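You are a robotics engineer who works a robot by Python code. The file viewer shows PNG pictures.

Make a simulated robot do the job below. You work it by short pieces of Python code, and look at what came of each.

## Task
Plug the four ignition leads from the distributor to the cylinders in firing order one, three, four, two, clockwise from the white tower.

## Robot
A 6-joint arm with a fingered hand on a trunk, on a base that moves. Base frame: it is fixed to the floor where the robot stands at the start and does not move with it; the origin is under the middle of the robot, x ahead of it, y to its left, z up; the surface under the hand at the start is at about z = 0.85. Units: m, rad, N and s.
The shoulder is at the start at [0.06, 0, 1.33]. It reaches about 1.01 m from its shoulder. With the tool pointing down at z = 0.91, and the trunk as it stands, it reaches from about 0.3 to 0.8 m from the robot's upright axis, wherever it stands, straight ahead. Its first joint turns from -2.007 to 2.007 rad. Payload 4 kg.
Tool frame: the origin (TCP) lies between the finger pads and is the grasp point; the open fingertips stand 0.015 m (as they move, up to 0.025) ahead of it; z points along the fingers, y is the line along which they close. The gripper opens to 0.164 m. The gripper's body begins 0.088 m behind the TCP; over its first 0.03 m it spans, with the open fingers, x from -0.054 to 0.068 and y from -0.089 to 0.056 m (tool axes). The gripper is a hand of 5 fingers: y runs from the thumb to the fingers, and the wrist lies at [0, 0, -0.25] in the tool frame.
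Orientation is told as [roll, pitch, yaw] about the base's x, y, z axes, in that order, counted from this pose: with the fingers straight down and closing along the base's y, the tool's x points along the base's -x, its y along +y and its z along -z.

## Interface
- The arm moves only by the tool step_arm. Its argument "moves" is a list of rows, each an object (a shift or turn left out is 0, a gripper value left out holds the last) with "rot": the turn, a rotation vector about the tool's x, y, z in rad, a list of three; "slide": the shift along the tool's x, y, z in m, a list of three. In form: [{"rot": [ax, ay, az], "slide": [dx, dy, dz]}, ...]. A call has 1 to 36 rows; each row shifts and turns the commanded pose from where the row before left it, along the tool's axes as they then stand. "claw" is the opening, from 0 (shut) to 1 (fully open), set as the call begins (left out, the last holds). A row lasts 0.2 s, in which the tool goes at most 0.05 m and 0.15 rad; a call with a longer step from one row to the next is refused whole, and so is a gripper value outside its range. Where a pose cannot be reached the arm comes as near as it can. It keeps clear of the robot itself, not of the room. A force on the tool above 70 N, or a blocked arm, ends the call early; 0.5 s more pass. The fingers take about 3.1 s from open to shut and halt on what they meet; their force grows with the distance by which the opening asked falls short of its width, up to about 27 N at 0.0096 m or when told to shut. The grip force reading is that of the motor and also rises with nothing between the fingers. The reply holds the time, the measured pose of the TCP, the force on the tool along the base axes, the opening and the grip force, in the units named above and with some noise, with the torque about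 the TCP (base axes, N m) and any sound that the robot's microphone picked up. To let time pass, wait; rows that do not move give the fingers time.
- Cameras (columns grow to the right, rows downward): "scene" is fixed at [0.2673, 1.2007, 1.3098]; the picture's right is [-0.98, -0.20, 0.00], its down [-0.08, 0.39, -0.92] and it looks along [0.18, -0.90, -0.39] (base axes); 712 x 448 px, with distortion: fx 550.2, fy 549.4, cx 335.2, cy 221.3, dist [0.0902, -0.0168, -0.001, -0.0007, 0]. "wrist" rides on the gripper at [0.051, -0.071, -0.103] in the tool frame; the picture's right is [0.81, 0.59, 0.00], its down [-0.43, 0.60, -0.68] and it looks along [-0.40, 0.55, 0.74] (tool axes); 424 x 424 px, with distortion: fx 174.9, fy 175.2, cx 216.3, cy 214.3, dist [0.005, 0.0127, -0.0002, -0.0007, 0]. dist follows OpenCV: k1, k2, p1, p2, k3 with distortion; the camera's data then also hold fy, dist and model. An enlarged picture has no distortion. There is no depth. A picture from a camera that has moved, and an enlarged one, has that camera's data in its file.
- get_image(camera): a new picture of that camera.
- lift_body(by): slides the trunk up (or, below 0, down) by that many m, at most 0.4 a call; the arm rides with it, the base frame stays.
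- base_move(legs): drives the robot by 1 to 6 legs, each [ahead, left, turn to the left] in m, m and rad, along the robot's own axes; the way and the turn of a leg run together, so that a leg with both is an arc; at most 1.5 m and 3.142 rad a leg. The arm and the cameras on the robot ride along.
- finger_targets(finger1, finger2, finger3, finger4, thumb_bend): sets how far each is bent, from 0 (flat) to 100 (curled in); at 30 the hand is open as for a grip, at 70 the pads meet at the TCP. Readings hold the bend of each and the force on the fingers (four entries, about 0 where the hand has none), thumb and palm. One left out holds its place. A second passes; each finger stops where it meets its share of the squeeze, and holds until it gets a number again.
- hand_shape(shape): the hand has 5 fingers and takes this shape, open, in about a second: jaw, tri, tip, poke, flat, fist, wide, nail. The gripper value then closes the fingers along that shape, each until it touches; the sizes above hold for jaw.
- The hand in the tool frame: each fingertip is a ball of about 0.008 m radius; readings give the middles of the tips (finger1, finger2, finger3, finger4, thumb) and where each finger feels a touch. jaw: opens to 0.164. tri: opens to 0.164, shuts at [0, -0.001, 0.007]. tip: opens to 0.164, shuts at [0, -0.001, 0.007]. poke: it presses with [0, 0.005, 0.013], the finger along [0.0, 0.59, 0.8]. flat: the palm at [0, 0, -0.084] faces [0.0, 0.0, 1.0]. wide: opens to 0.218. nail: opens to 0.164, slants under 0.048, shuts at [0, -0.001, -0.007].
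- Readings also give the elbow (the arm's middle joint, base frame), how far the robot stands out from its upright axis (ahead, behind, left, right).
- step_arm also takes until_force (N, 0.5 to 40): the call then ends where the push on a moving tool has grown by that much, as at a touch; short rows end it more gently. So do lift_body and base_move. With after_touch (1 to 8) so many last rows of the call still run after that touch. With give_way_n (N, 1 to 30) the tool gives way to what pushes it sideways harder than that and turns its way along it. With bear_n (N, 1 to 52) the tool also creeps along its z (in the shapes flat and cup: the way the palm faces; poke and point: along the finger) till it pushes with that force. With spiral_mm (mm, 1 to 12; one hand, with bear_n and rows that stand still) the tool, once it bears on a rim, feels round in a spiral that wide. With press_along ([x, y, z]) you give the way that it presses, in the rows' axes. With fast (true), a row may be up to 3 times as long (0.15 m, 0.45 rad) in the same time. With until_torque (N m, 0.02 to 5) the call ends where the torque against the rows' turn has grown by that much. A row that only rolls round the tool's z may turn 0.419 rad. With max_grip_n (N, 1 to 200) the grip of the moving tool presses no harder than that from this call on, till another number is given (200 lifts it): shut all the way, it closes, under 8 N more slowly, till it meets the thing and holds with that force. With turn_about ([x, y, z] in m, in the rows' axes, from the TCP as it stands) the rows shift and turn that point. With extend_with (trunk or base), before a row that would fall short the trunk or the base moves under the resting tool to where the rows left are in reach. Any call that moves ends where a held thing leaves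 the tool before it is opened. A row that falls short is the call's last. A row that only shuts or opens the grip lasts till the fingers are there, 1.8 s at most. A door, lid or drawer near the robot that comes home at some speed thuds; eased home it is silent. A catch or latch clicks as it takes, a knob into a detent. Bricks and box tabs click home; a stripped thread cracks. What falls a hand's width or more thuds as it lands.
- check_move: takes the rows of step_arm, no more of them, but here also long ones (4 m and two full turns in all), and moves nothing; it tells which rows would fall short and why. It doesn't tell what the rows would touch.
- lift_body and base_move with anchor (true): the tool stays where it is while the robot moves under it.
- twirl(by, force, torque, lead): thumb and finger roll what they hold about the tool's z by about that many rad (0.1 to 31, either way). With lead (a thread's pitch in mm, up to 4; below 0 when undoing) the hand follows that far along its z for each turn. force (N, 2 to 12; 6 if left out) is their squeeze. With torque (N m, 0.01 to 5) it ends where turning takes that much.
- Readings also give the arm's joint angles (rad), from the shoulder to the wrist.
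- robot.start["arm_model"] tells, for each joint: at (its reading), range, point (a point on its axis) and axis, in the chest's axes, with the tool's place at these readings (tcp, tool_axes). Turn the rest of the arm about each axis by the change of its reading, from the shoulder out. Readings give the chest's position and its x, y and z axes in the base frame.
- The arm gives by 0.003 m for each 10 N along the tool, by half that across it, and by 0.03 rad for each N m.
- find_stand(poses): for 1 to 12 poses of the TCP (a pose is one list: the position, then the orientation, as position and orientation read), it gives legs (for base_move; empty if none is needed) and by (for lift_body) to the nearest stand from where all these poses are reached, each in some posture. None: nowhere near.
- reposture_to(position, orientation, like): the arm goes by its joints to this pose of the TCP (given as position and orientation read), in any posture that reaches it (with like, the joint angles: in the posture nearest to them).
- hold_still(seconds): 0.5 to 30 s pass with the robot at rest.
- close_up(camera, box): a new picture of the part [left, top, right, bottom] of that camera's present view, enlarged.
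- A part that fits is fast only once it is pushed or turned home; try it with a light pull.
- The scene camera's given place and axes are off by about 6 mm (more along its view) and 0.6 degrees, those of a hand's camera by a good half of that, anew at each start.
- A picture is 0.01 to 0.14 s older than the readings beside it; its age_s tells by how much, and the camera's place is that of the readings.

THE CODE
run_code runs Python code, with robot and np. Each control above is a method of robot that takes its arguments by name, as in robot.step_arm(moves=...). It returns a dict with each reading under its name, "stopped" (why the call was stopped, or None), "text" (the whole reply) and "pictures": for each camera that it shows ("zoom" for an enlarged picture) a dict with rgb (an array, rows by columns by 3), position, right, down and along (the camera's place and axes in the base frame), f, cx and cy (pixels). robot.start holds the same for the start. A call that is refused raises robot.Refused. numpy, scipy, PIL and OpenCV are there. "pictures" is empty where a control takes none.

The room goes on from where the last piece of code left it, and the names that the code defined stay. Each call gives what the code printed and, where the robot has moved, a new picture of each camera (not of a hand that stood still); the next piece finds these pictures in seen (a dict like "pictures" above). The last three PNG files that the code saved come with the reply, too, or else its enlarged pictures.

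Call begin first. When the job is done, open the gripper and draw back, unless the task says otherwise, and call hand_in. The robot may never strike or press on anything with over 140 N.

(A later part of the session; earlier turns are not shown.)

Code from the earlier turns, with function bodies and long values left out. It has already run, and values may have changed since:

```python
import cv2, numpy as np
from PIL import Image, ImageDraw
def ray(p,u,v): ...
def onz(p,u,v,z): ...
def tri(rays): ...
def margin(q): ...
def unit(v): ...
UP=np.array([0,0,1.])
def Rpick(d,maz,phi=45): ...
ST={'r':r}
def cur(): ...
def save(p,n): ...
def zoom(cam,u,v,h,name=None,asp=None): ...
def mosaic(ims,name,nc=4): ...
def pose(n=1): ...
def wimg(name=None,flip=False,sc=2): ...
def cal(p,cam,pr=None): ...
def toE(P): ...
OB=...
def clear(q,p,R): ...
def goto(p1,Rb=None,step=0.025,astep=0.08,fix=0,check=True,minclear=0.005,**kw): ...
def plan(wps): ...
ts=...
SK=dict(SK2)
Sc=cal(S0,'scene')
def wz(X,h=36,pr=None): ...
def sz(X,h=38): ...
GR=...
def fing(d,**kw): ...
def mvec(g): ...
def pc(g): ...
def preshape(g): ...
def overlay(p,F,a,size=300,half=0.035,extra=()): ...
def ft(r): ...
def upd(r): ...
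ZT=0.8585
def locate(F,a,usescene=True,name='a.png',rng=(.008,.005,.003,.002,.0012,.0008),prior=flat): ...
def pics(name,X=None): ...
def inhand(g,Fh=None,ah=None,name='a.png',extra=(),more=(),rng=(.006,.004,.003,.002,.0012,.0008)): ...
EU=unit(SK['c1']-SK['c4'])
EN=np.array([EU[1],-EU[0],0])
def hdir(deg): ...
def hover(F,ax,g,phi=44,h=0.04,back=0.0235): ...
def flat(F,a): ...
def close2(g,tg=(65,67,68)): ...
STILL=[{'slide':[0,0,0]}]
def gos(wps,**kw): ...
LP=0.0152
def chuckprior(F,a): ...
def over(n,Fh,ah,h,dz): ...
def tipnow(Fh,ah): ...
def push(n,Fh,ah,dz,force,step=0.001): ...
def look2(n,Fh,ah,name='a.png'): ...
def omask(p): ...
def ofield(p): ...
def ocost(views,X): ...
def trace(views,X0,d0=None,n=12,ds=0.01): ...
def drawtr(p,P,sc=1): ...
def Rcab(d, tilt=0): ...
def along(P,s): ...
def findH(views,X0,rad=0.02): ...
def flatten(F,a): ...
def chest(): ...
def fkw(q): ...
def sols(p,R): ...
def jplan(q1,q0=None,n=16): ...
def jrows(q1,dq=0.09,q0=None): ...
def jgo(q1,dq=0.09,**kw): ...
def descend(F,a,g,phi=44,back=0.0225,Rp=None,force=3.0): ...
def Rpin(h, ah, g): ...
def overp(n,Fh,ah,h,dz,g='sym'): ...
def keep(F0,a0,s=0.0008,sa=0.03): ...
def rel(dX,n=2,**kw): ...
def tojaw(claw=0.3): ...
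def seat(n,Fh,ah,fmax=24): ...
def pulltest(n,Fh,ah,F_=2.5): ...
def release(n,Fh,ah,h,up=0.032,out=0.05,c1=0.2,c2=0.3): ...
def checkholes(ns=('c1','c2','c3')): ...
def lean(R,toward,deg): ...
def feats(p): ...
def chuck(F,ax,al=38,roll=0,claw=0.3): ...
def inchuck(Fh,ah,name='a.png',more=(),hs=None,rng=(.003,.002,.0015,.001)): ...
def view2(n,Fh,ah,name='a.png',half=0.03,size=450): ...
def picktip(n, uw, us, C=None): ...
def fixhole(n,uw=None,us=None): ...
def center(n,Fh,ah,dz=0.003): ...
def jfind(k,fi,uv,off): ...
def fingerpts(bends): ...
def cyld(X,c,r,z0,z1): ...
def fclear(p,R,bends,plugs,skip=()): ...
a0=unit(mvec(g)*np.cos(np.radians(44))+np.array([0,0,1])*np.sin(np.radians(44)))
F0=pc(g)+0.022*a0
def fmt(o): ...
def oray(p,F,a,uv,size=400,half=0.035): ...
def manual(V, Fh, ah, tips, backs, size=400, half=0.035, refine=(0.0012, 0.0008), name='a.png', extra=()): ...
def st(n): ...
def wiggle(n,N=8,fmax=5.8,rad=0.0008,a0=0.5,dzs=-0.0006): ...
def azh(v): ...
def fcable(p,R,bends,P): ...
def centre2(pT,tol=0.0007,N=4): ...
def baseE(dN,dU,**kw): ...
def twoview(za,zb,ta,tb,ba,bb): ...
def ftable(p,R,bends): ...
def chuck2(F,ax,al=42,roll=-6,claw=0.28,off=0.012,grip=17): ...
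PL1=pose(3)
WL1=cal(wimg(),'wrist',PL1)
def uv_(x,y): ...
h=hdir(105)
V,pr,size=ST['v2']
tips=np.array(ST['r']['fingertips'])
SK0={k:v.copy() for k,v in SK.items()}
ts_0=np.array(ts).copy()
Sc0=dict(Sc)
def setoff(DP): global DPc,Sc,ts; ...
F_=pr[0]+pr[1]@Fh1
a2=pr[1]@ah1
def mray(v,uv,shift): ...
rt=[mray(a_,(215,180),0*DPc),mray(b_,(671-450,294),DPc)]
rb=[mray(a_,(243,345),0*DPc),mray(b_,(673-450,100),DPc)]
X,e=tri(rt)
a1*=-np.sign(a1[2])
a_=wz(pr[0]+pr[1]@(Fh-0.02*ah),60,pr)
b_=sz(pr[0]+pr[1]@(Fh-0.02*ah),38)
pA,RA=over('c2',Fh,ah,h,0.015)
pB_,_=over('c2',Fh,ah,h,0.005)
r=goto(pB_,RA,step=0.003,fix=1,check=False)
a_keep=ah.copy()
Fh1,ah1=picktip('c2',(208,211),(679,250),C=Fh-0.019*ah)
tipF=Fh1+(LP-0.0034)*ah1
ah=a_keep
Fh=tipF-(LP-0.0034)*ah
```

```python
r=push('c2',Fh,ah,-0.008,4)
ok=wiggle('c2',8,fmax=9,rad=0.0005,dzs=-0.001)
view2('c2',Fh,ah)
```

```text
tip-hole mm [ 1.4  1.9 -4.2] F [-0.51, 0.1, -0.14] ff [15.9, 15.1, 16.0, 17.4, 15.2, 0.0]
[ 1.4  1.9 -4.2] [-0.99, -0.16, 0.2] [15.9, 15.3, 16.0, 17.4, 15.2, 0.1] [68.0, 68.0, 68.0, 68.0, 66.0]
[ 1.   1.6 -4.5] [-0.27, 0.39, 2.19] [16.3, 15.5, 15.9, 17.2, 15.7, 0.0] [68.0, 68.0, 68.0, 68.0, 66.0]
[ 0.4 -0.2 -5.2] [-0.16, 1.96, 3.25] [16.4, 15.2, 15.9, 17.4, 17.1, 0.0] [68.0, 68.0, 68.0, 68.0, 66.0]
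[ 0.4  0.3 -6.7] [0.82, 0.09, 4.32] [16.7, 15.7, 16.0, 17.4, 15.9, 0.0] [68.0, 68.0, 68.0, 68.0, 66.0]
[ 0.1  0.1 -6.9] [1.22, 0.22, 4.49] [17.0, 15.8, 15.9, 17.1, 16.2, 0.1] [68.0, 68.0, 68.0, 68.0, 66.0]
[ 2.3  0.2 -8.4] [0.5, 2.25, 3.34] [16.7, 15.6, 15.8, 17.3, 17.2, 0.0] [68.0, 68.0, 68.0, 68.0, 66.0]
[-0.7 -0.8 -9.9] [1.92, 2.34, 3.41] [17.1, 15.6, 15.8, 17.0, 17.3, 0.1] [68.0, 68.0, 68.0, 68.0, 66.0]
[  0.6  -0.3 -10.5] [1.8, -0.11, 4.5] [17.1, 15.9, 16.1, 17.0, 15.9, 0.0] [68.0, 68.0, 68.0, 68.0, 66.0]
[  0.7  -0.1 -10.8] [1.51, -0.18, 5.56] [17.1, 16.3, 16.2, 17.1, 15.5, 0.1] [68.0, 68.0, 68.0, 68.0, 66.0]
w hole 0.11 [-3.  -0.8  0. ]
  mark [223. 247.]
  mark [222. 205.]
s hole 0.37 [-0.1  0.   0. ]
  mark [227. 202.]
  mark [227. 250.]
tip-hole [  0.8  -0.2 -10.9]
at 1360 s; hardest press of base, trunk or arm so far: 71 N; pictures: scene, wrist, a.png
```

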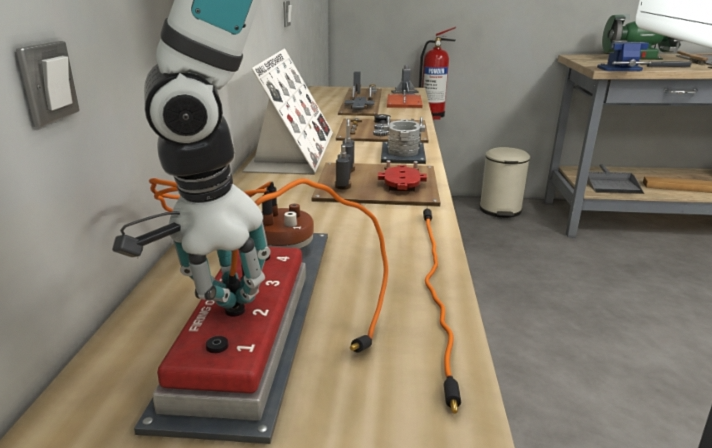

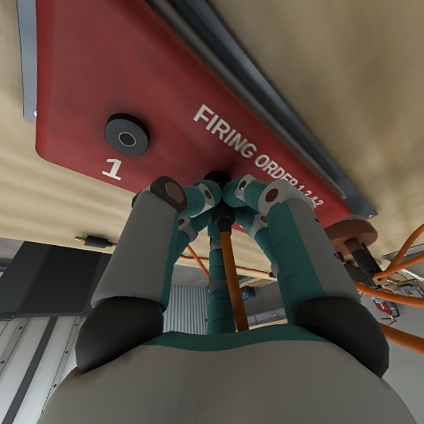

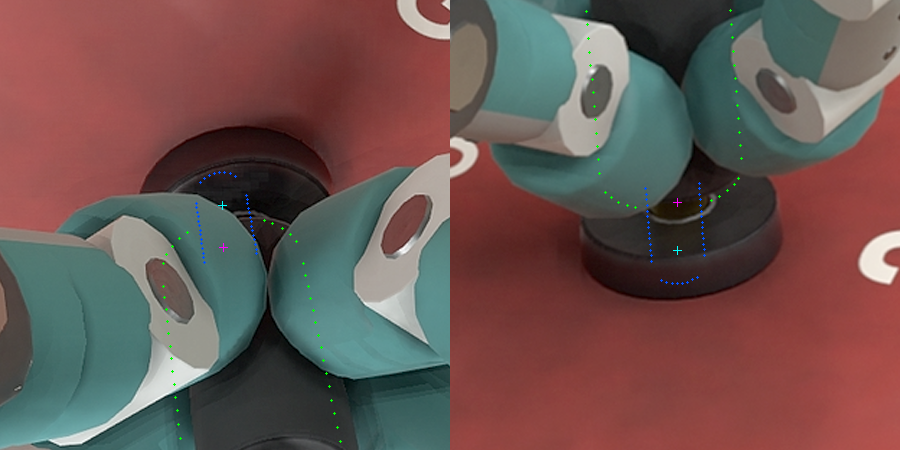

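```python
r=upd(robot.step_arm(moves=STILL*3,max_grip_n=21))
ok=seat('c2',Fh,ah,fmax=25)
look2('c2',Fh,ah)
```

```text
tip-hole mm [ -0.2   0.4 -11.7] F [1.81, 0.91, 7.43] ff [20.3, 20.1, 19.8, 20.3, 20.7, 0.0]
tip-hole mm [  1.1   0.7 -13.3] F [1.43, 0.52, 11.25] ff [20.6, 20.5, 20.3, 20.8, 21.1, 0.0]
tip-hole mm [  1.4   0.6 -13.7] F [0.13, 0.04, 11.93] ff [20.4, 20.6, 20.9, 21.3, 21.1, 0.0]
>> heard: snap
tip-hole mm [  1.   -0.2 -17.2] F [1.27, 0.48, 10.04] ff [20.8, 20.6, 20.5, 20.9, 21.2, 0.0]
tip-hole mm [  0.6   0.6 -17.2] F [0.9, -1.65, 12.02] ff [20.4, 21.8, 21.4, 21.1, 20.7, 0.0]
tip-hole mm [  0.6   0.6 -17.3] F [-0.07, -0.5, 14.78] ff [20.4, 21.5, 21.5, 21.6, 21.4, 0.1]
tip-hole mm [  0.7   0.6 -17.5] F [-0.85, -0.35, 19.76] ff [20.7, 22.0, 22.6, 22.3, 22.1, 0.0]
snapped True
at 1369 s; hardest press of base, trunk or arm so far: 71 N; pictures: scene, wrist, a.png
```

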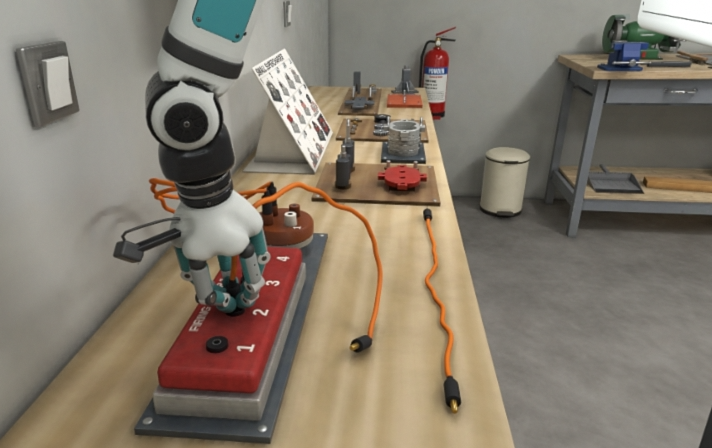

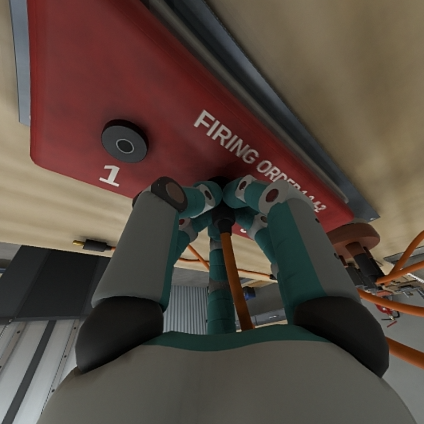

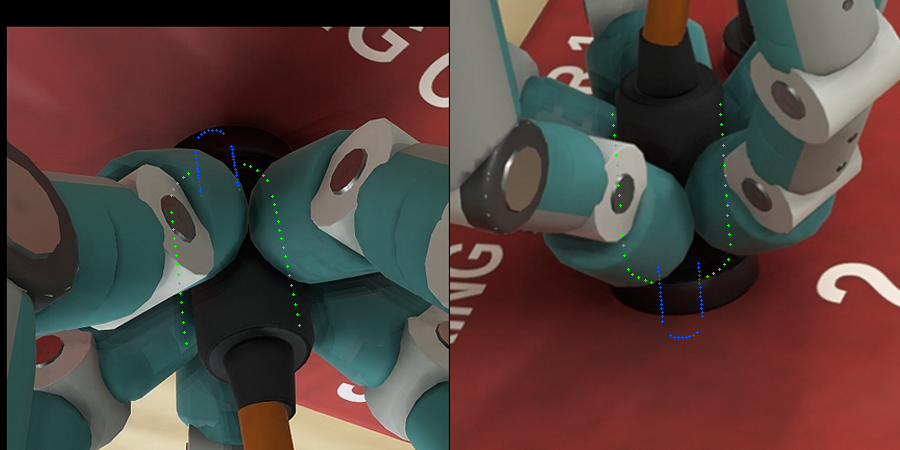

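```python
pulltest('c2',Fh,ah)
Pold=(EN*.534+EU*.82+UP*1.3098,PL1[1]);W2=cal(WL1,'wrist',Pold)
def plane(p,u1,u2):
    o,d1=ray(p,*u1);_,d2=ray(p,*u2);return o,unit(np.cross(d1,d2))
for nm,A,B in (('white edge',((423,367.5),(389,368.5)),((423,99),(287,178))),):
    o1,n1=plane(WL1,*A);o2,n2=plane(W2,*B)
    for uv in B+((258,176),(230,205),(205,220)):
        o,d=ray(W2,*uv);t=((o1-o)@n1)/(d@n1);print(nm,uv,toE(o+t*d))
```

```text
pull [3.46, -1.52, -2.51] tip [  1.3   0.2 -17.3]
white edge (423, 99) [[0.599  1.0569 1.2982]]
white edge (287, 178) [[0.6505 0.9217 1.3029]]
white edge (258, 176) [[0.6409 0.8851 1.2827]]
white edge (230, 205) [[0.6751 0.8341 1.2979]]
white edge (205, 220) [[0.6936 0.7855 1.2997]]
at 1374 s; hardest press of base, trunk or arm so far: 71 N; pictures: scene, wrist
```

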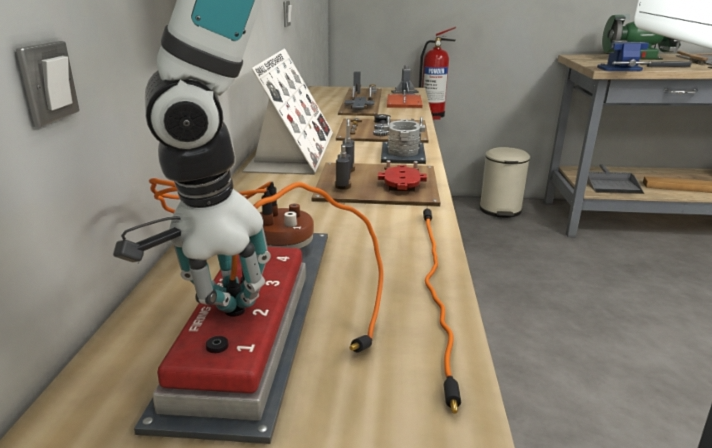

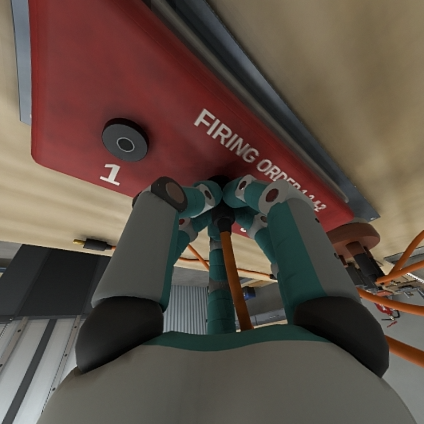

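```python
OB['over2']=(np.array([0.655,0.765,1.27]),np.array([0.85,1.3,2.0]));OB['over3']=(np.array([0.57,0.88,1.27]),np.array([0.85,1.3,2.0]))
release('c2',Fh,ah,h,up=0.035,out=0.05,c2=0.34)
p,R=cur();R2_=lean(R,-EN,0)
r=goto(p+[0,0,.10]-EN*0.03+EU*0.01,R,step=0.01,until_force=6);print(r['ft_force'],toE(r['position']))
```

```text
[0.0, 0.0, 0.0, 0.0, 0.0, 0.1]
[-0.3, -0.2, 0.4] [0.0, 0.0, 0.0, 0.0, 0.1, 0.1]
[0.0, 0.6, -0.2] [[0.5655 0.6318 1.0916]]
at 1389 s; hardest press of base, trunk or arm so far: 71 N; pictures: scene, wrist
```

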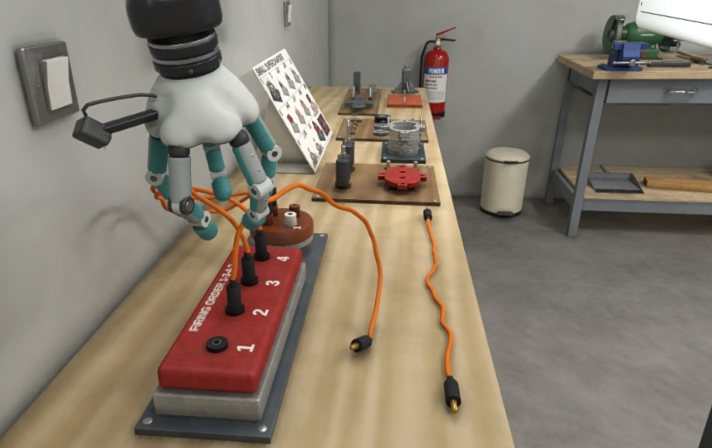

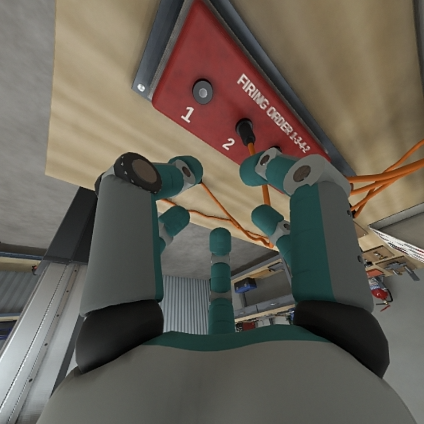

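```python
p,R=cur();r=goto(EN*.47+EU*.64+UP*1.17,R,step=0.02,until_force=8)
r=baseE(0,-0.2)
setoff([0,0,0])
g='sym';preshape(g);r=fing({1:61,3:61})
z_=sz(onz(Sc,361,344,ZT),30);save(z_,'a.png')
print(ST['r']['joint angles'],toE(ST['r']['position']))
```

```text
chest [[-0.0091  0.4153  1.4425]] None
fingers F 0.1 bend [52.0, 56.0, 100.0, 56.0, 52.0] ff [0.0, 0.1, 0.1, 0.0, 0.0, 0.0] tips [[42.5, -13.8, 6.7], [21.2, 28.0, 7.7], [12.5, -15.8, -47.3], [-34.1, -10.6, 7.9], [-0.4, -45.4, 6.5]]
[-0.29, 0.482, 0.0, 2.105, -0.311, 0.695, 2.272] [[0.4678 0.4379 1.1695]]
at 1404 s; hardest press of base, trunk or arm so far: 71 N; pictures: scene, wrist, a.png
```

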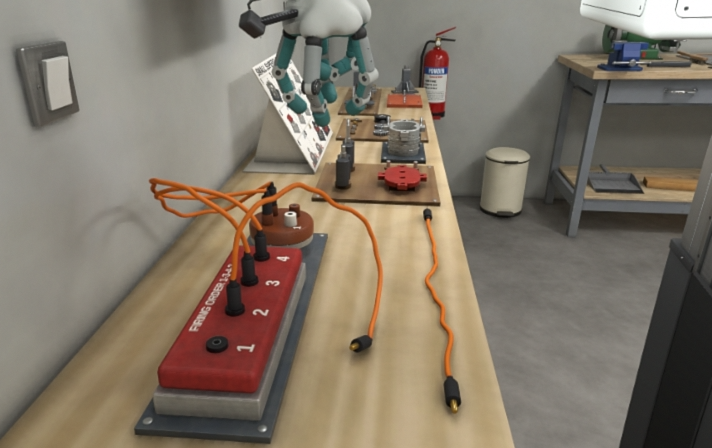

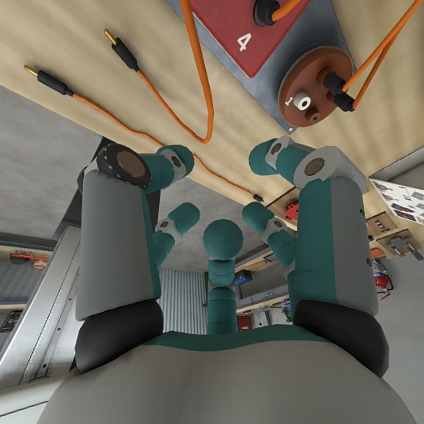

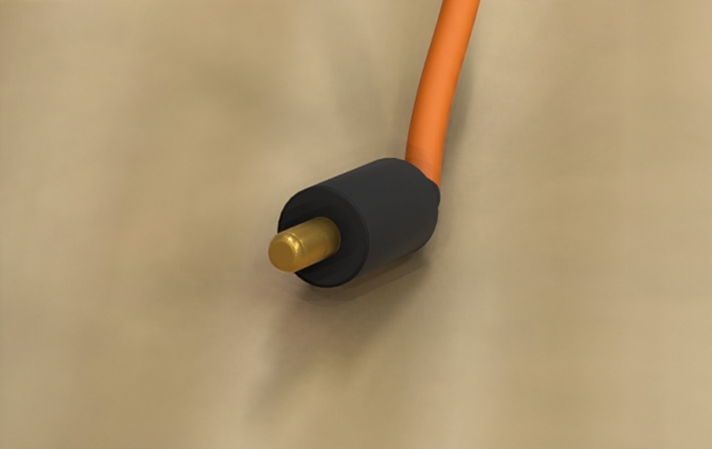

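```python
PR=pose(3);Wb=cal(wimg(),'wrist',PR)
Xt,e=tri([ray(z_,289,250),ray(Wb,106.5,32)]);Xb,e2=tri([ray(z_,424,192),ray(Wb,137,69)]);print(toE(Xt),e,toE(Xb),e2)
aA=unit(Xt-Xb);FA=Xt-0.013*aA
FA,aA=locate(FA,aA,prior=None,rng=(.003,.002,.0012,.0008));print(toE(aA),np.degrees(np.arcsin(aA[2])),azh(aA))
zs2=cal(zoom('scene',320,265,100),'scene')
PA=trace([Wb,zs2],FA-0.042*aA,None,n=40);print(toE(PA)[::3])
Image.fromarray(np.hstack([drawtr(Wb,PA),drawtr(zs2,PA)[:424]])).save('b.png')
```

```text
[[0.4311 0.5703 0.8731]] [3.691455765487176e-05, 3.691455765494141e-05] [[0.4099 0.5247 0.8542]] [0.000756600911577053, 0.0007566009115770643]
fit [(43, 9), (44, 16)] med 0.239 mm
plug [0.3705 0.5965 0.8678] [[0.4259 0.5584 0.8678]] [0.3129 0.8827 0.3506]
[[0.3959 0.8487 0.3506]] 20.52374794644473 115.00809127418735
[[0.4092 0.5227 0.8531]
 [0.408  0.4979 0.8696]
 [0.4021 0.4724 0.884 ]
 [0.3992 0.4462 0.8982]
 [0.4018 0.4255 0.9196]
 [0.4099 0.4109 0.9443]
 [0.4204 0.4059 0.9718]
 [0.4383 0.4109 0.9947]
 [0.4599 0.4235 1.0105]
 [0.4784 0.4384 1.0282]
 [0.4939 0.4556 1.0468]
 [0.5101 0.4764 1.0611]
 [0.5279 0.5001 1.0609]
 [0.5489 0.52   1.054 ]]
at 1407 s; hardest press of base, trunk or arm so far: 71 N; pictures: scene, wrist, a.png, b.png
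```

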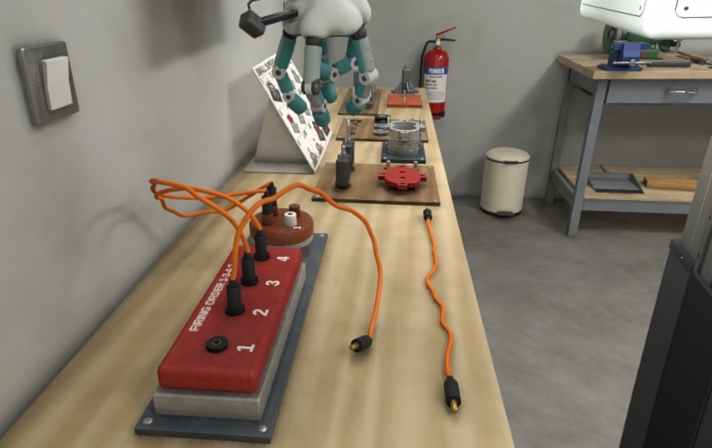

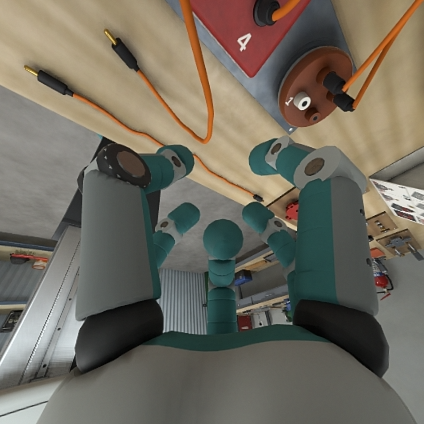

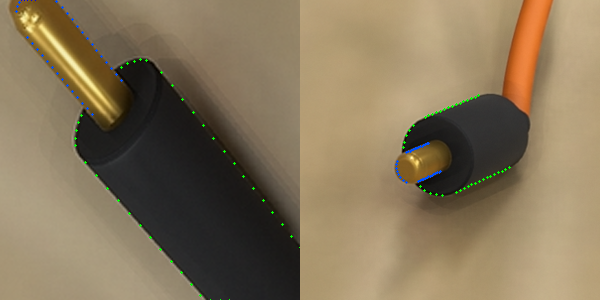

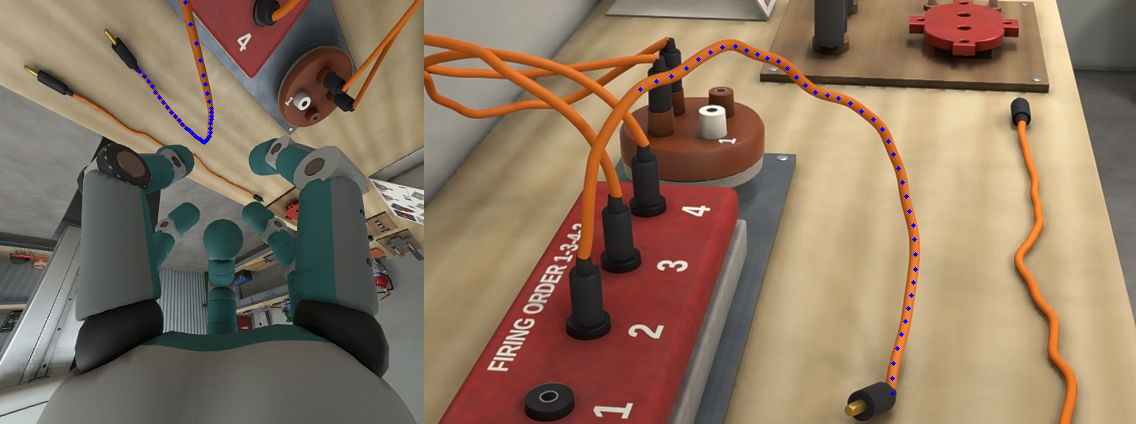

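```python
Ff,dA=flatten(FA,aA);print(toE(Ff),toE(dA))
pH,RH=hover(Ff,dA,g,h=0.22);qs=sols(pH,RH);print(qs)
pP,RP=hover(Ff,dA,g,h=0.0);print(sols(pP,RP)[0],clear(sols(pP,RP)[0],pP,RP))
pT,RT=overp('T2',F0,a0,hdir(-45),0.0)
for q in sols(pT,RT): print('T2',q,margin(q),clear(q,pT,RT))
r=jgo(qs[0],until_force=8)
pP,RP=hover(Ff,dA,g,h=0.06);r=goto(pP,RP,step=0.008,until_force=4);print(r['ft_force'],r['finger forces'])
FA2,aA2=locate(FA,aA,prior=None,rng=(.004,.003,.002,.0012,.0008))
```

```text
[[0.428  0.563  0.8585]] [[0.4227 0.9062 0.    ]]
[array([-0.0166,  0.7475,  0.    ,  2.4219,  1.9473,  0.777 , -0.6646]), array([-0.0166,  0.7475,  0.    ,  2.4219, -1.1943, -0.777 ,  2.477 ])]
[-0.0161  1.436   0.      1.9474  2.1244  0.8735 -0.9252] (0.049, 'palm-table')
T2 [0.5598 1.2051 0.     1.6848 1.448  0.8017 2.8649] 0.13709995447787726 (0.07, 'palm-dist')
T2 [ 0.5598  1.2051  0.      1.6848 -1.6935 -0.8017 -0.2767] 0.6120541705583045 (0.07, 'palm-dist')
jplan [-0.0166  0.7475  0.      2.4219  1.9473  0.777  -0.6646] margin 0.14 (0.18, 'arm-panel') tcp lo [0.3585 0.4383 1.0899] hi [0.4669 0.5718 1.1706]
q err [-0.0004 -0.0005  0.     -0.0059 -0.0103 -0.004   0.0156]
[0.0, 0.3, 0.5] [0.0, 0.0, 0.1, 0.0, 0.0, 0.0]
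fit [(39, 10), (48, 17)] med 0.201 mm
plug [0.3706 0.5959 0.8674] [[0.4259 0.5578 0.8674]] [0.3172 0.8842 0.3428]
at 1427 s; hardest press of base, trunk or arm so far: 71 N; pictures: scene, wrist, a.png
```

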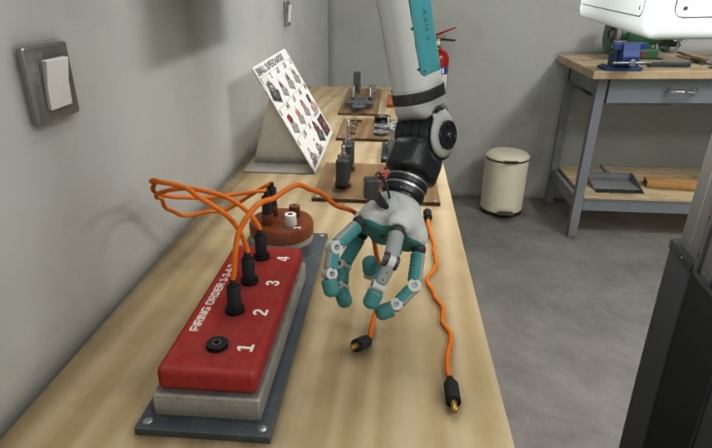

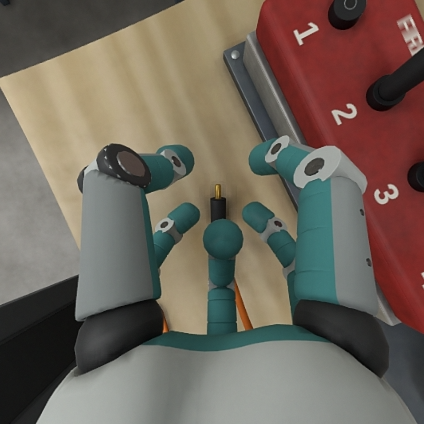

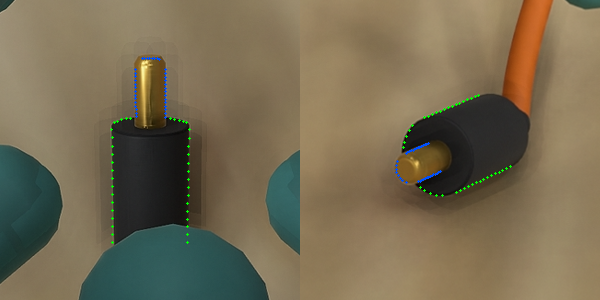

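```python
FA,aA=FA2,aA2;Ff,dA=flatten(FA,aA)
for k in range(2): r=fing({0:66,4:66,1:62,3:62})
ft(r)
pP,RP=hover(Ff,dA,g,h=0.028);r=goto(pP,RP,step=0.005,until_force=4,fix=1);print(r['ft_force'],r['finger forces'])
FA2,aA2=locate(FA,aA,prior=None,rng=(.003,.002,.0012,.0008))
pics('b.png',FA-0.02*aA)
```

```text
fingers F 0.0 bend [66.0, 62.0, 100.0, 62.0, 66.0] ff [0.0, 0.0, 0.0, 0.0, 0.0, 0.0] tips [[15.9, -5.0, 7.2], [14.2, 19.2, 5.4], [12.5, -15.8, -47.3], [-22.6, -7.2, 7.7], [-0.1, -17.2, 6.5]]
[0.4, -0.1, -0.3] [0.0, 0.0, 0.0, 0.0, 0.1, 0.1]
fit [(15, 7), (38, 18)] med 0.157 mm
plug [0.3703 0.5985 0.8694] [[0.4258 0.5603 0.8694]] [0.3085 0.884  0.3513]
at 1434 s; hardest press of base, trunk or arm so far: 71 N; pictures: scene, wrist, a.png, b.png
```

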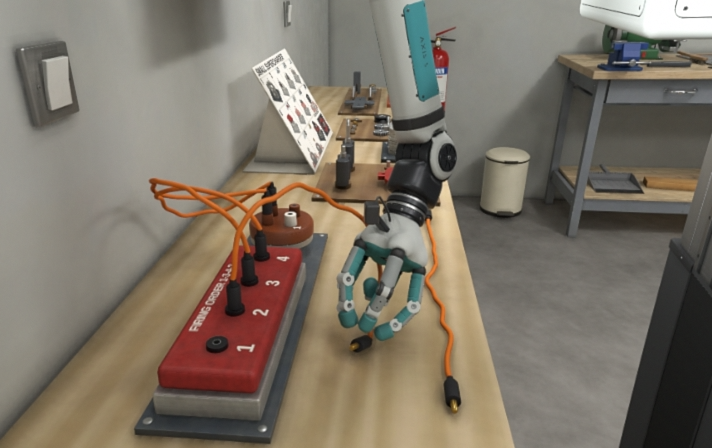

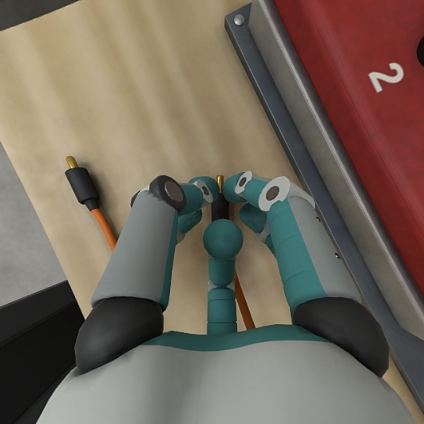

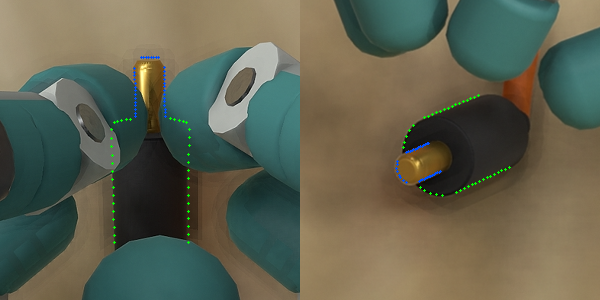

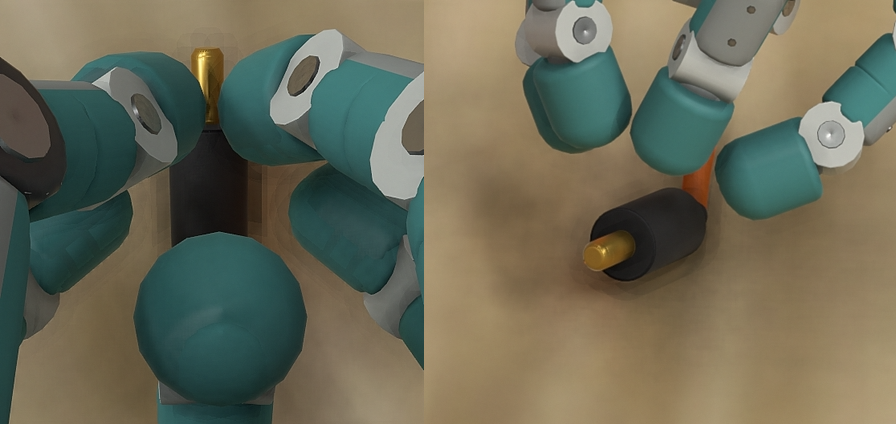

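```python
r=descend(Ff,dA,g,back=0.025)
p,R=cur()
FA2,aA2=locate(Ff-0.002*dA,dA,prior=flat,rng=(.004,.003,.002,.0012,.0008))
pics('b.png',Ff-0.02*dA)
print('pinch rel',(p+R@pc(g)-FA2)@aA2,(p+R@pc(g)-FA2)@np.cross(UP,aA2),(p+R@pc(g))[2])
```

```text
down err (array([-0.0007, -0.0018,  0.0005]), array([-0.003 ,  0.0002, -0.0038])) [-0.03, -0.19, -0.09] [0.0, 0.1, 0.0, 0.0, 0.0, 0.1]
fit [(19, 6), (46, 13)] med 0.18 mm
plug [0.3726 0.5992 0.8615] [[0.4283 0.5608 0.8615]] [0.3744 0.9208 0.1089]
pinch rel -0.025603883611775225 -0.0002885573353094894 0.8615414352433225
at 1441 s; hardest press of base, trunk or arm so far: 71 N; pictures: scene, wrist, a.png, b.png
```

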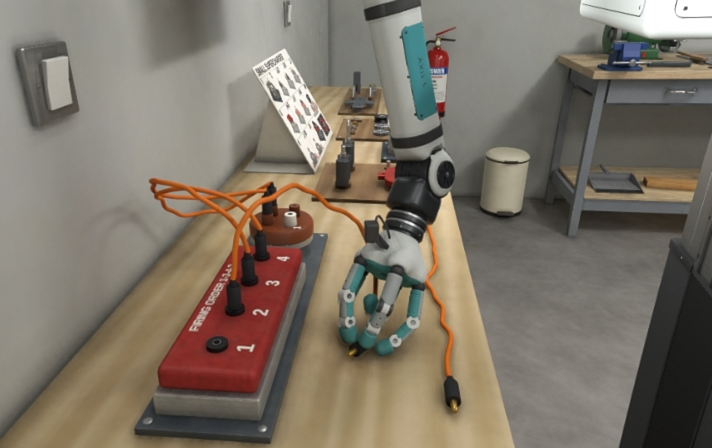

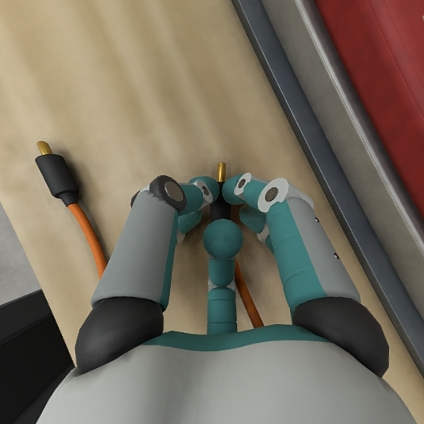

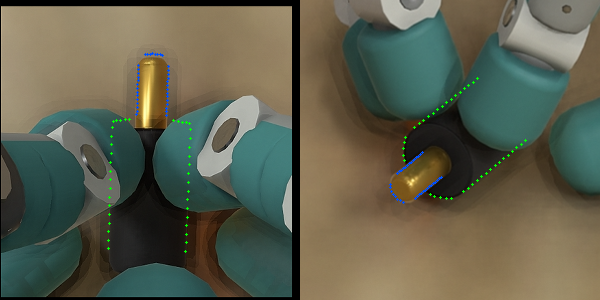

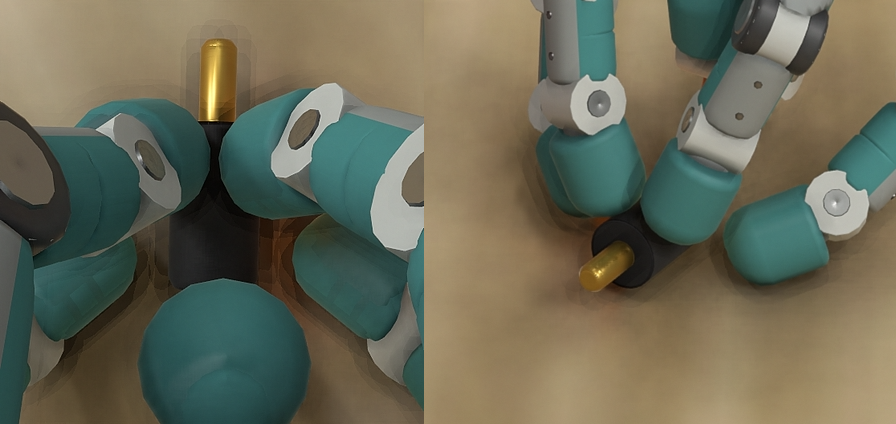

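```python
for k in range(4):
    rel(dA*(0.0012 if k==0 else 0)+[0,0,-.001],1);r=upd(robot.hold_still(seconds=0.5));p,R=cur();print((p+R@pc(g))[2],r['mean force'],r['finger forces'])
    if r['mean force'][2]>1.2: break
close2(g)
p,R=cur();r=goto(p+[0,0,.03],R,step=0.004,check=False);ft(r)
Fh,ah,V=inhand(g)
```

```text
0.8610414352433226 [-0.33, -0.11, 1.83] [0.1, 0.8, 0.0, 1.5, 0.0, 0.1]
fingers F 6.6 bend [66.0, 66.0, 100.0, 66.0, 66.0] ff [0.0, 6.2, 0.1, 6.5, 0.0, 0.0] tips [[15.6, -5.7, 6.9], [8.5, 10.9, 7.9], [12.5, -15.8, -47.3], [-14.8, -5.2, 7.7], [0.5, -15.9, 6.4]]
[None, [0.0049, 0.0078, 0.0087], None, [-0.0091, -0.0018, 0.0079], None]
fingers F 6.6 bend [66.0, 66.0, 100.0, 66.0, 66.0] ff [0.0, 6.4, 0.0, 6.4, 0.1, 0.0] tips [[15.6, -5.7, 6.9], [8.9, 11.6, 9.1], [12.5, -15.8, -47.3], [-14.8, -5.2, 7.7], [0.5, -15.9, 6.4]]
fit [(18, 7), (42, 0)] med 0.128 mm
Fh(m,n,z) [0.0118 0.0027 0.0301] tilt from z 49.3 skew 2.8 world axis [0.3796 0.9231 0.0621] tip [0.3837 0.618  0.8876]
at 1451 s; hardest press of base, trunk or arm so far: 71 N; pictures: scene, wrist, a.png
```

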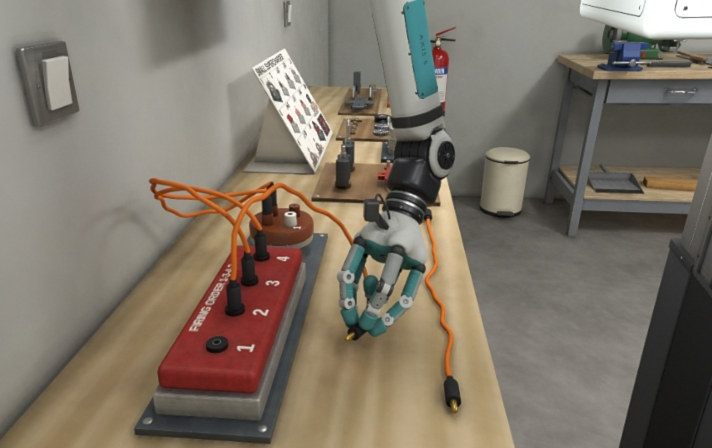

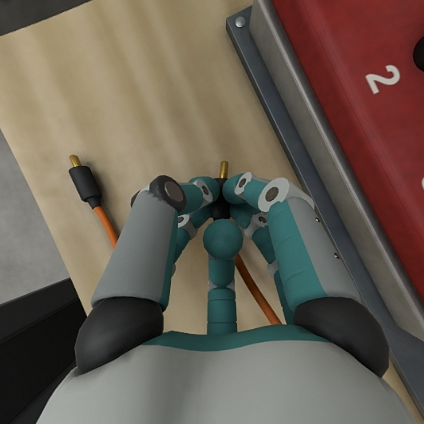

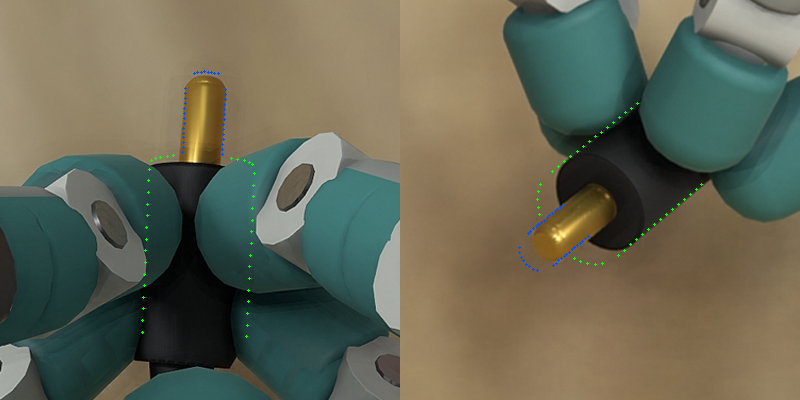

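```python
Fh=Fh-0.004*ah
p,R=cur();r=goto(p+[0,0,.10],R,step=0.012,until_force=6)
R1=Rpick(hdir(85),GR[g]['maz'],44);p1=EN*.46+EU*.46+UP*1.11
gos([(p1,R1)],step=0.012,astep=0.05,until_force=6);ft(ST['r'])
R2=Rpin(hdir(20),ah,g);p2=(EN*.54+EU*.36+UP*1.09)-R2@(Fh+LP*ah)
qs=sols(p2,R2);print(qs);jplan(qs[1])
```

```text
[0.4139 0.5019 1.11  ] [ 0.1727  0.7924  0.      2.0284  0.9529  0.9209 -0.2477] {'margin': 0.31, 'err': 0.0, 'jump': 0.08, 'wmin': 0.77, 'clear': (0.057, 'arm-panel')}
fingers F 6.4 bend [66.0, 66.0, 100.0, 66.0, 66.0] ff [0.0, 6.4, 0.0, 6.5, 0.0, 0.0] tips [[15.6, -5.7, 6.9], [8.9, 11.6, 9.1], [12.5, -15.8, -47.3], [-14.8, -5.2, 7.7], [0.5, -15.9, 6.4]]
[array([-0.175 ,  0.6614,  0.    ,  2.4501, -2.7082,  0.8333,  2.4309]), array([-0.175 ,  0.6614,  0.    ,  2.4501,  0.4334, -0.8333, -0.7107])]
jplan [-0.175   0.6614  0.      2.4501  0.4334 -0.8333 -0.7107] margin 0.12 (0.061, 'arm-panel') tcp lo [0.4418 0.3484 1.041 ] hi [0.5252 0.4598 1.1298]
at 1462 s; hardest press of base, trunk or arm so far: 71 N; pictures: scene, wrist
```

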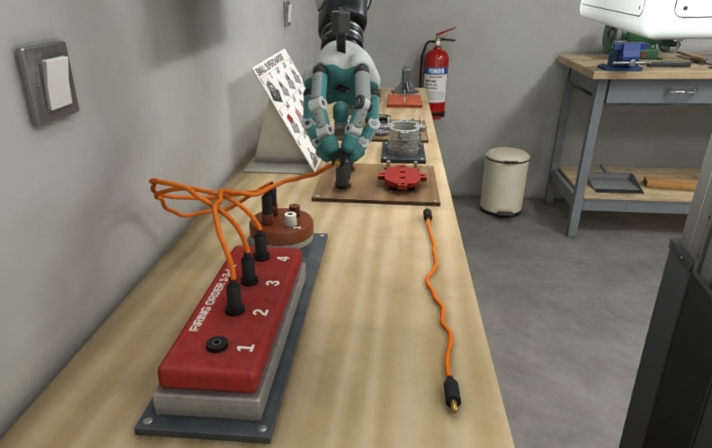

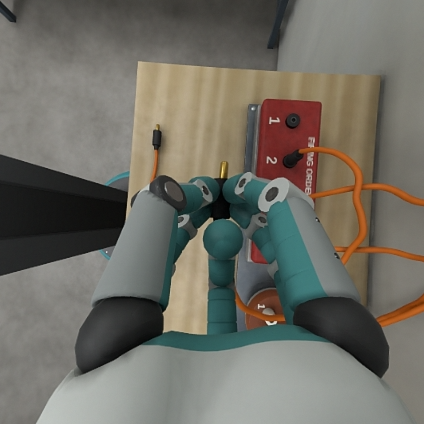

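```python
p2=(EN*.56+EU*.35+UP*1.09)-R2@(Fh+LP*ah)
r=jgo(sols(p2,R2)[1],dq=0.07);ft(r)
h=hdir(-45)
p3,R3=overp('T2',Fh,ah,h,0.10)
qs=sols(p3,R3);print(qs);jplan(qs[1])
Fh,ah,V=inhand(g,Fh,ah,rng=(.004,.003,.002,.0012,.0008))
```

```text
jplan [-0.1391  0.6715  0.      2.398   0.4122 -0.7943 -0.7321] margin 0.17 (0.061, 'arm-panel') tcp lo [0.447  0.3402 1.0424] hi [0.5452 0.4598 1.1298]
q err [ 0.0011  0.0035  0.     -0.003  -0.0142 -0.0067  0.0081]
fingers F 6.1 bend [66.0, 66.0, 100.0, 66.0, 66.0] ff [0.0, 6.2, 0.0, 6.5, 0.1, 0.0] tips [[15.6, -5.7, 6.9], [8.9, 11.6, 9.1], [12.5, -15.8, -47.3], [-14.8, -5.2, 7.7], [0.5, -15.9, 6.4]]
[array([0.5933, 0.9654, 0.    , 1.8442, 1.3764, 0.8782, 2.8845]), array([ 0.5933,  0.9654,  0.    ,  1.8442, -1.7652, -0.8782, -0.2571])]
jplan [ 0.5933  0.9654  0.      1.8442 -1.7652 -0.8782 -0.2571] margin 0.54 (0.048, 'palm-panel') tcp lo [0.5489 0.2342 1.0785] hi [0.636  0.3562 1.1354]
fit [(15, 9), (7, 1)] med 0.09 mm
Fh(m,n,z) [0.0139 0.0028 0.0254] tilt from z 52.0 skew 2.8 world axis [-0.0433  0.0128 -0.999 ] tip [0.5207 0.4077 1.084 ]
at 1469 s; hardest press of base, trunk or arm so far: 71 N; pictures: scene, wrist, a.png
```

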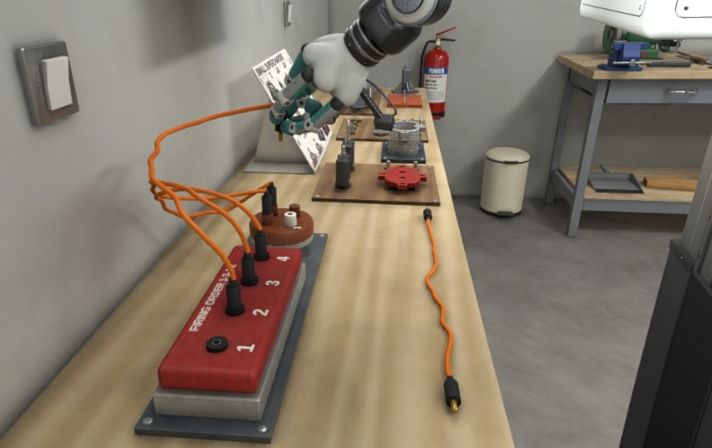

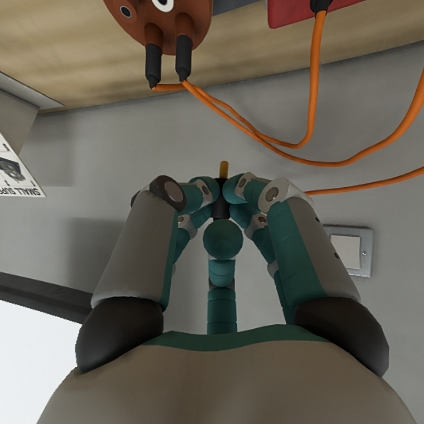

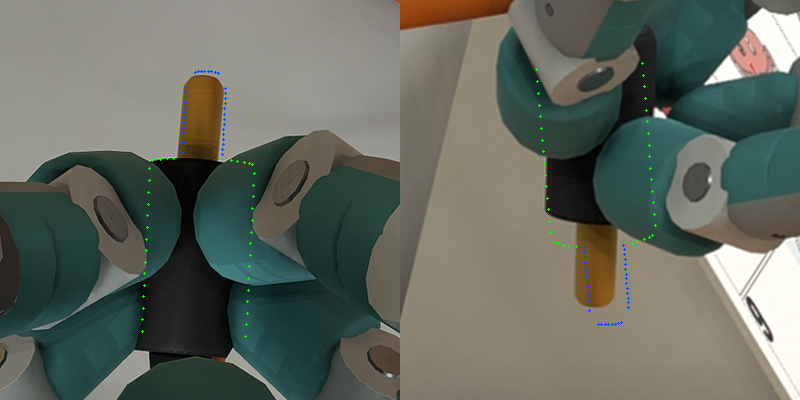

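```python
Fh,ah=manual(V,Fh,ah,[(203,96),(595,287)],[(184,345),(602,100)],refine=None)
m=mvec(g);n_=np.cross([0,0,1],m);print(Fh@m,Fh@n_,Fh[2],np.degrees(np.arctan2(ah@m,ah[2])),np.degrees(np.arcsin(ah@n_)))
p3,R3=overp('T2',Fh,ah,h,0.09)
print(plan([(p3,R3),(p3-[0,0,.07],R3)]))
for dz in (0.0,-0.011): print(fclear(*overp('T2',Fh,ah,h,dz),[66,66,100,66,66],['T4','T3'],['T2']))
```

```text
miss [1.28 1.28] manual [ 0.0089 -0.0089  0.0257] [ 0.4829 -0.5281  0.6985] axis [ 0.0739  0.0205 -0.9971]
Fh [ 0.0089 -0.0089  0.0257] ah [ 0.4829 -0.5281  0.6985] axis [ 0.0739  0.0205 -0.9971]
0.012453800717021431 0.0019216025645427135 0.02571703576561332 45.51013207310244 4.606703695845409
[0.531  0.291  1.0708] [ 0.56    0.955   0.      1.8491 -1.7778 -0.8108 -0.2699] {'margin': 0.17, 'err': 0.0, 'jump': 0.14, 'wmin': 0.74, 'clear': (0.096, 'palm-panel')}
[0.531  0.291  1.0008] [ 0.5601  1.137   0.      1.7367 -1.712  -0.7987 -0.3651] {'margin': 0.6, 'err': 0.0, 'jump': 0.01, 'wmin': 0.8, 'clear': (0.094, 'palm-dist')}
True
('T4', np.float64(17.2), 3)
('T4', np.float64(14.9), 3)
at 1469 s; hardest press of base, trunk or arm so far: 71 N; pictures: a.png
```

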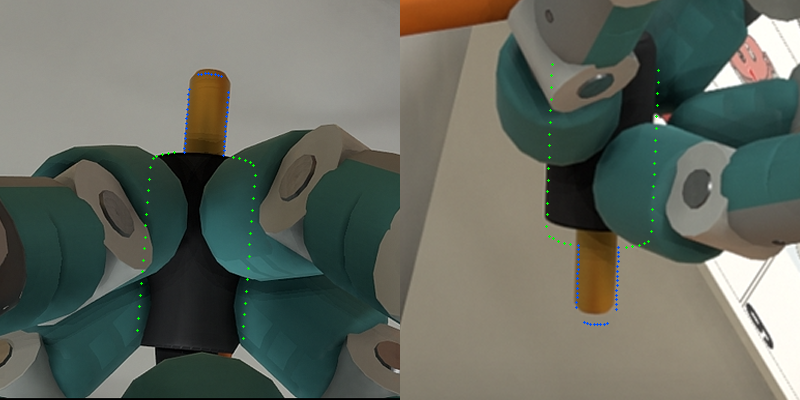

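```python
gos([(p3,R3)],step=0.008,astep=0.04,until_force=6)
r=goto(p3-[0,0,.072],R3,step=0.006,fix=1,until_force=5);ft(r);print(r['ft_force'])
view2('T2',Fh,ah,half=0.035)
```

```text
[0.531  0.291  1.0708] [ 0.56    0.955   0.      1.8491 -1.7778 -0.8108 -0.2699] {'margin': 0.17, 'err': 0.0, 'jump': 0.14, 'wmin': 0.74, 'clear': (0.096, 'palm-panel')}
fingers F 6.4 bend [66.0, 66.0, 100.0, 66.0, 66.0] ff [0.0, 6.4, 0.1, 6.4, 0.0, 0.0] tips [[15.6, -5.7, 6.9], [8.9, 11.6, 9.1], [12.5, -15.8, -47.3], [-13.3, -4.8, 7.9], [0.5, -15.9, 6.4]]
[0.4, 0.6, -0.1]
w hole 0.86 [ 0.7 -0.7  0. ]
  mark [241.  52.]
  mark [227. 200.]
s hole 0.78 [-0.1  0.   0. ]
  mark [238. 379.]
  mark [226. 248.]
tip-hole [ 1.1  1.  18.7]
at 1483 s; hardest press of base, trunk or arm so far: 71 N; pictures: scene, wrist, a.png
```

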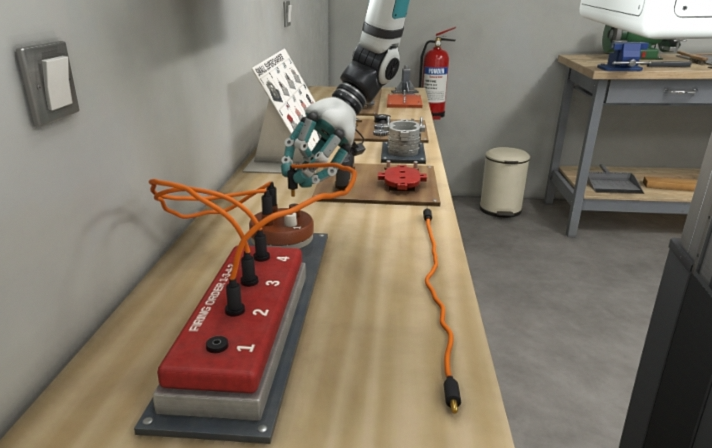

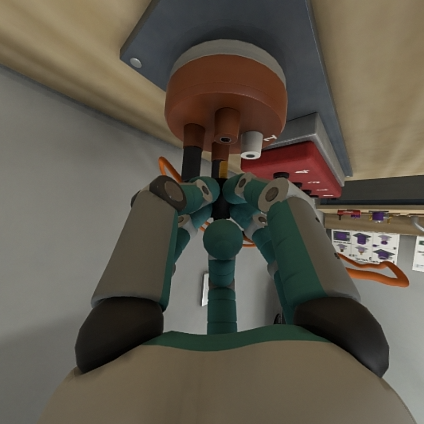

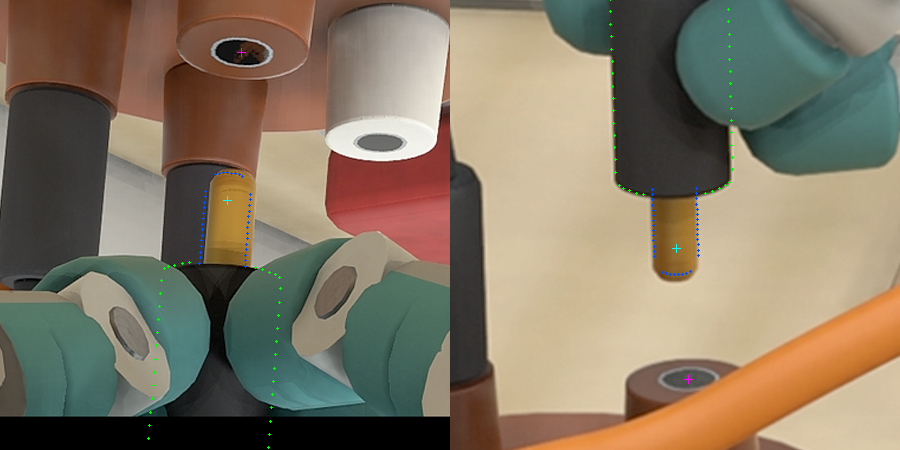

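```python
p,R=cur();r=goto(p+[0,0,.08],R,step=0.008,until_force=5)
R2=Rpin(hdir(20),ah,g);p2=(EN*.565+EU*.30+UP*1.07)-R2@(Fh+LP*ah)
gos([(p2,R2)],step=0.008,astep=0.04,until_force=6);r=upd(robot.hold_still(seconds=1));ft(r)
```

```text
[0.5243 0.3546 1.1122] [ 0.0174  0.707   0.      2.3264  0.2585 -0.6917 -0.7806] {'margin': 0.24, 'err': 0.0, 'jump': 0.13, 'wmin': 0.69, 'clear': (0.091, 'palm-panel')}
fingers F 6.5 bend [66.0, 66.0, 100.0, 66.0, 66.0] ff [0.1, 6.4, 0.0, 6.5, 0.0, 0.1] tips [[15.6, -5.7, 6.9], [8.9, 11.6, 9.1], [12.5, -15.8, -47.3], [-13.3, -4.8, 7.9], [0.5, -15.9, 6.4]]
at 1495 s; hardest press of base, trunk or arm so far: 71 N; pictures: scene, wrist
```

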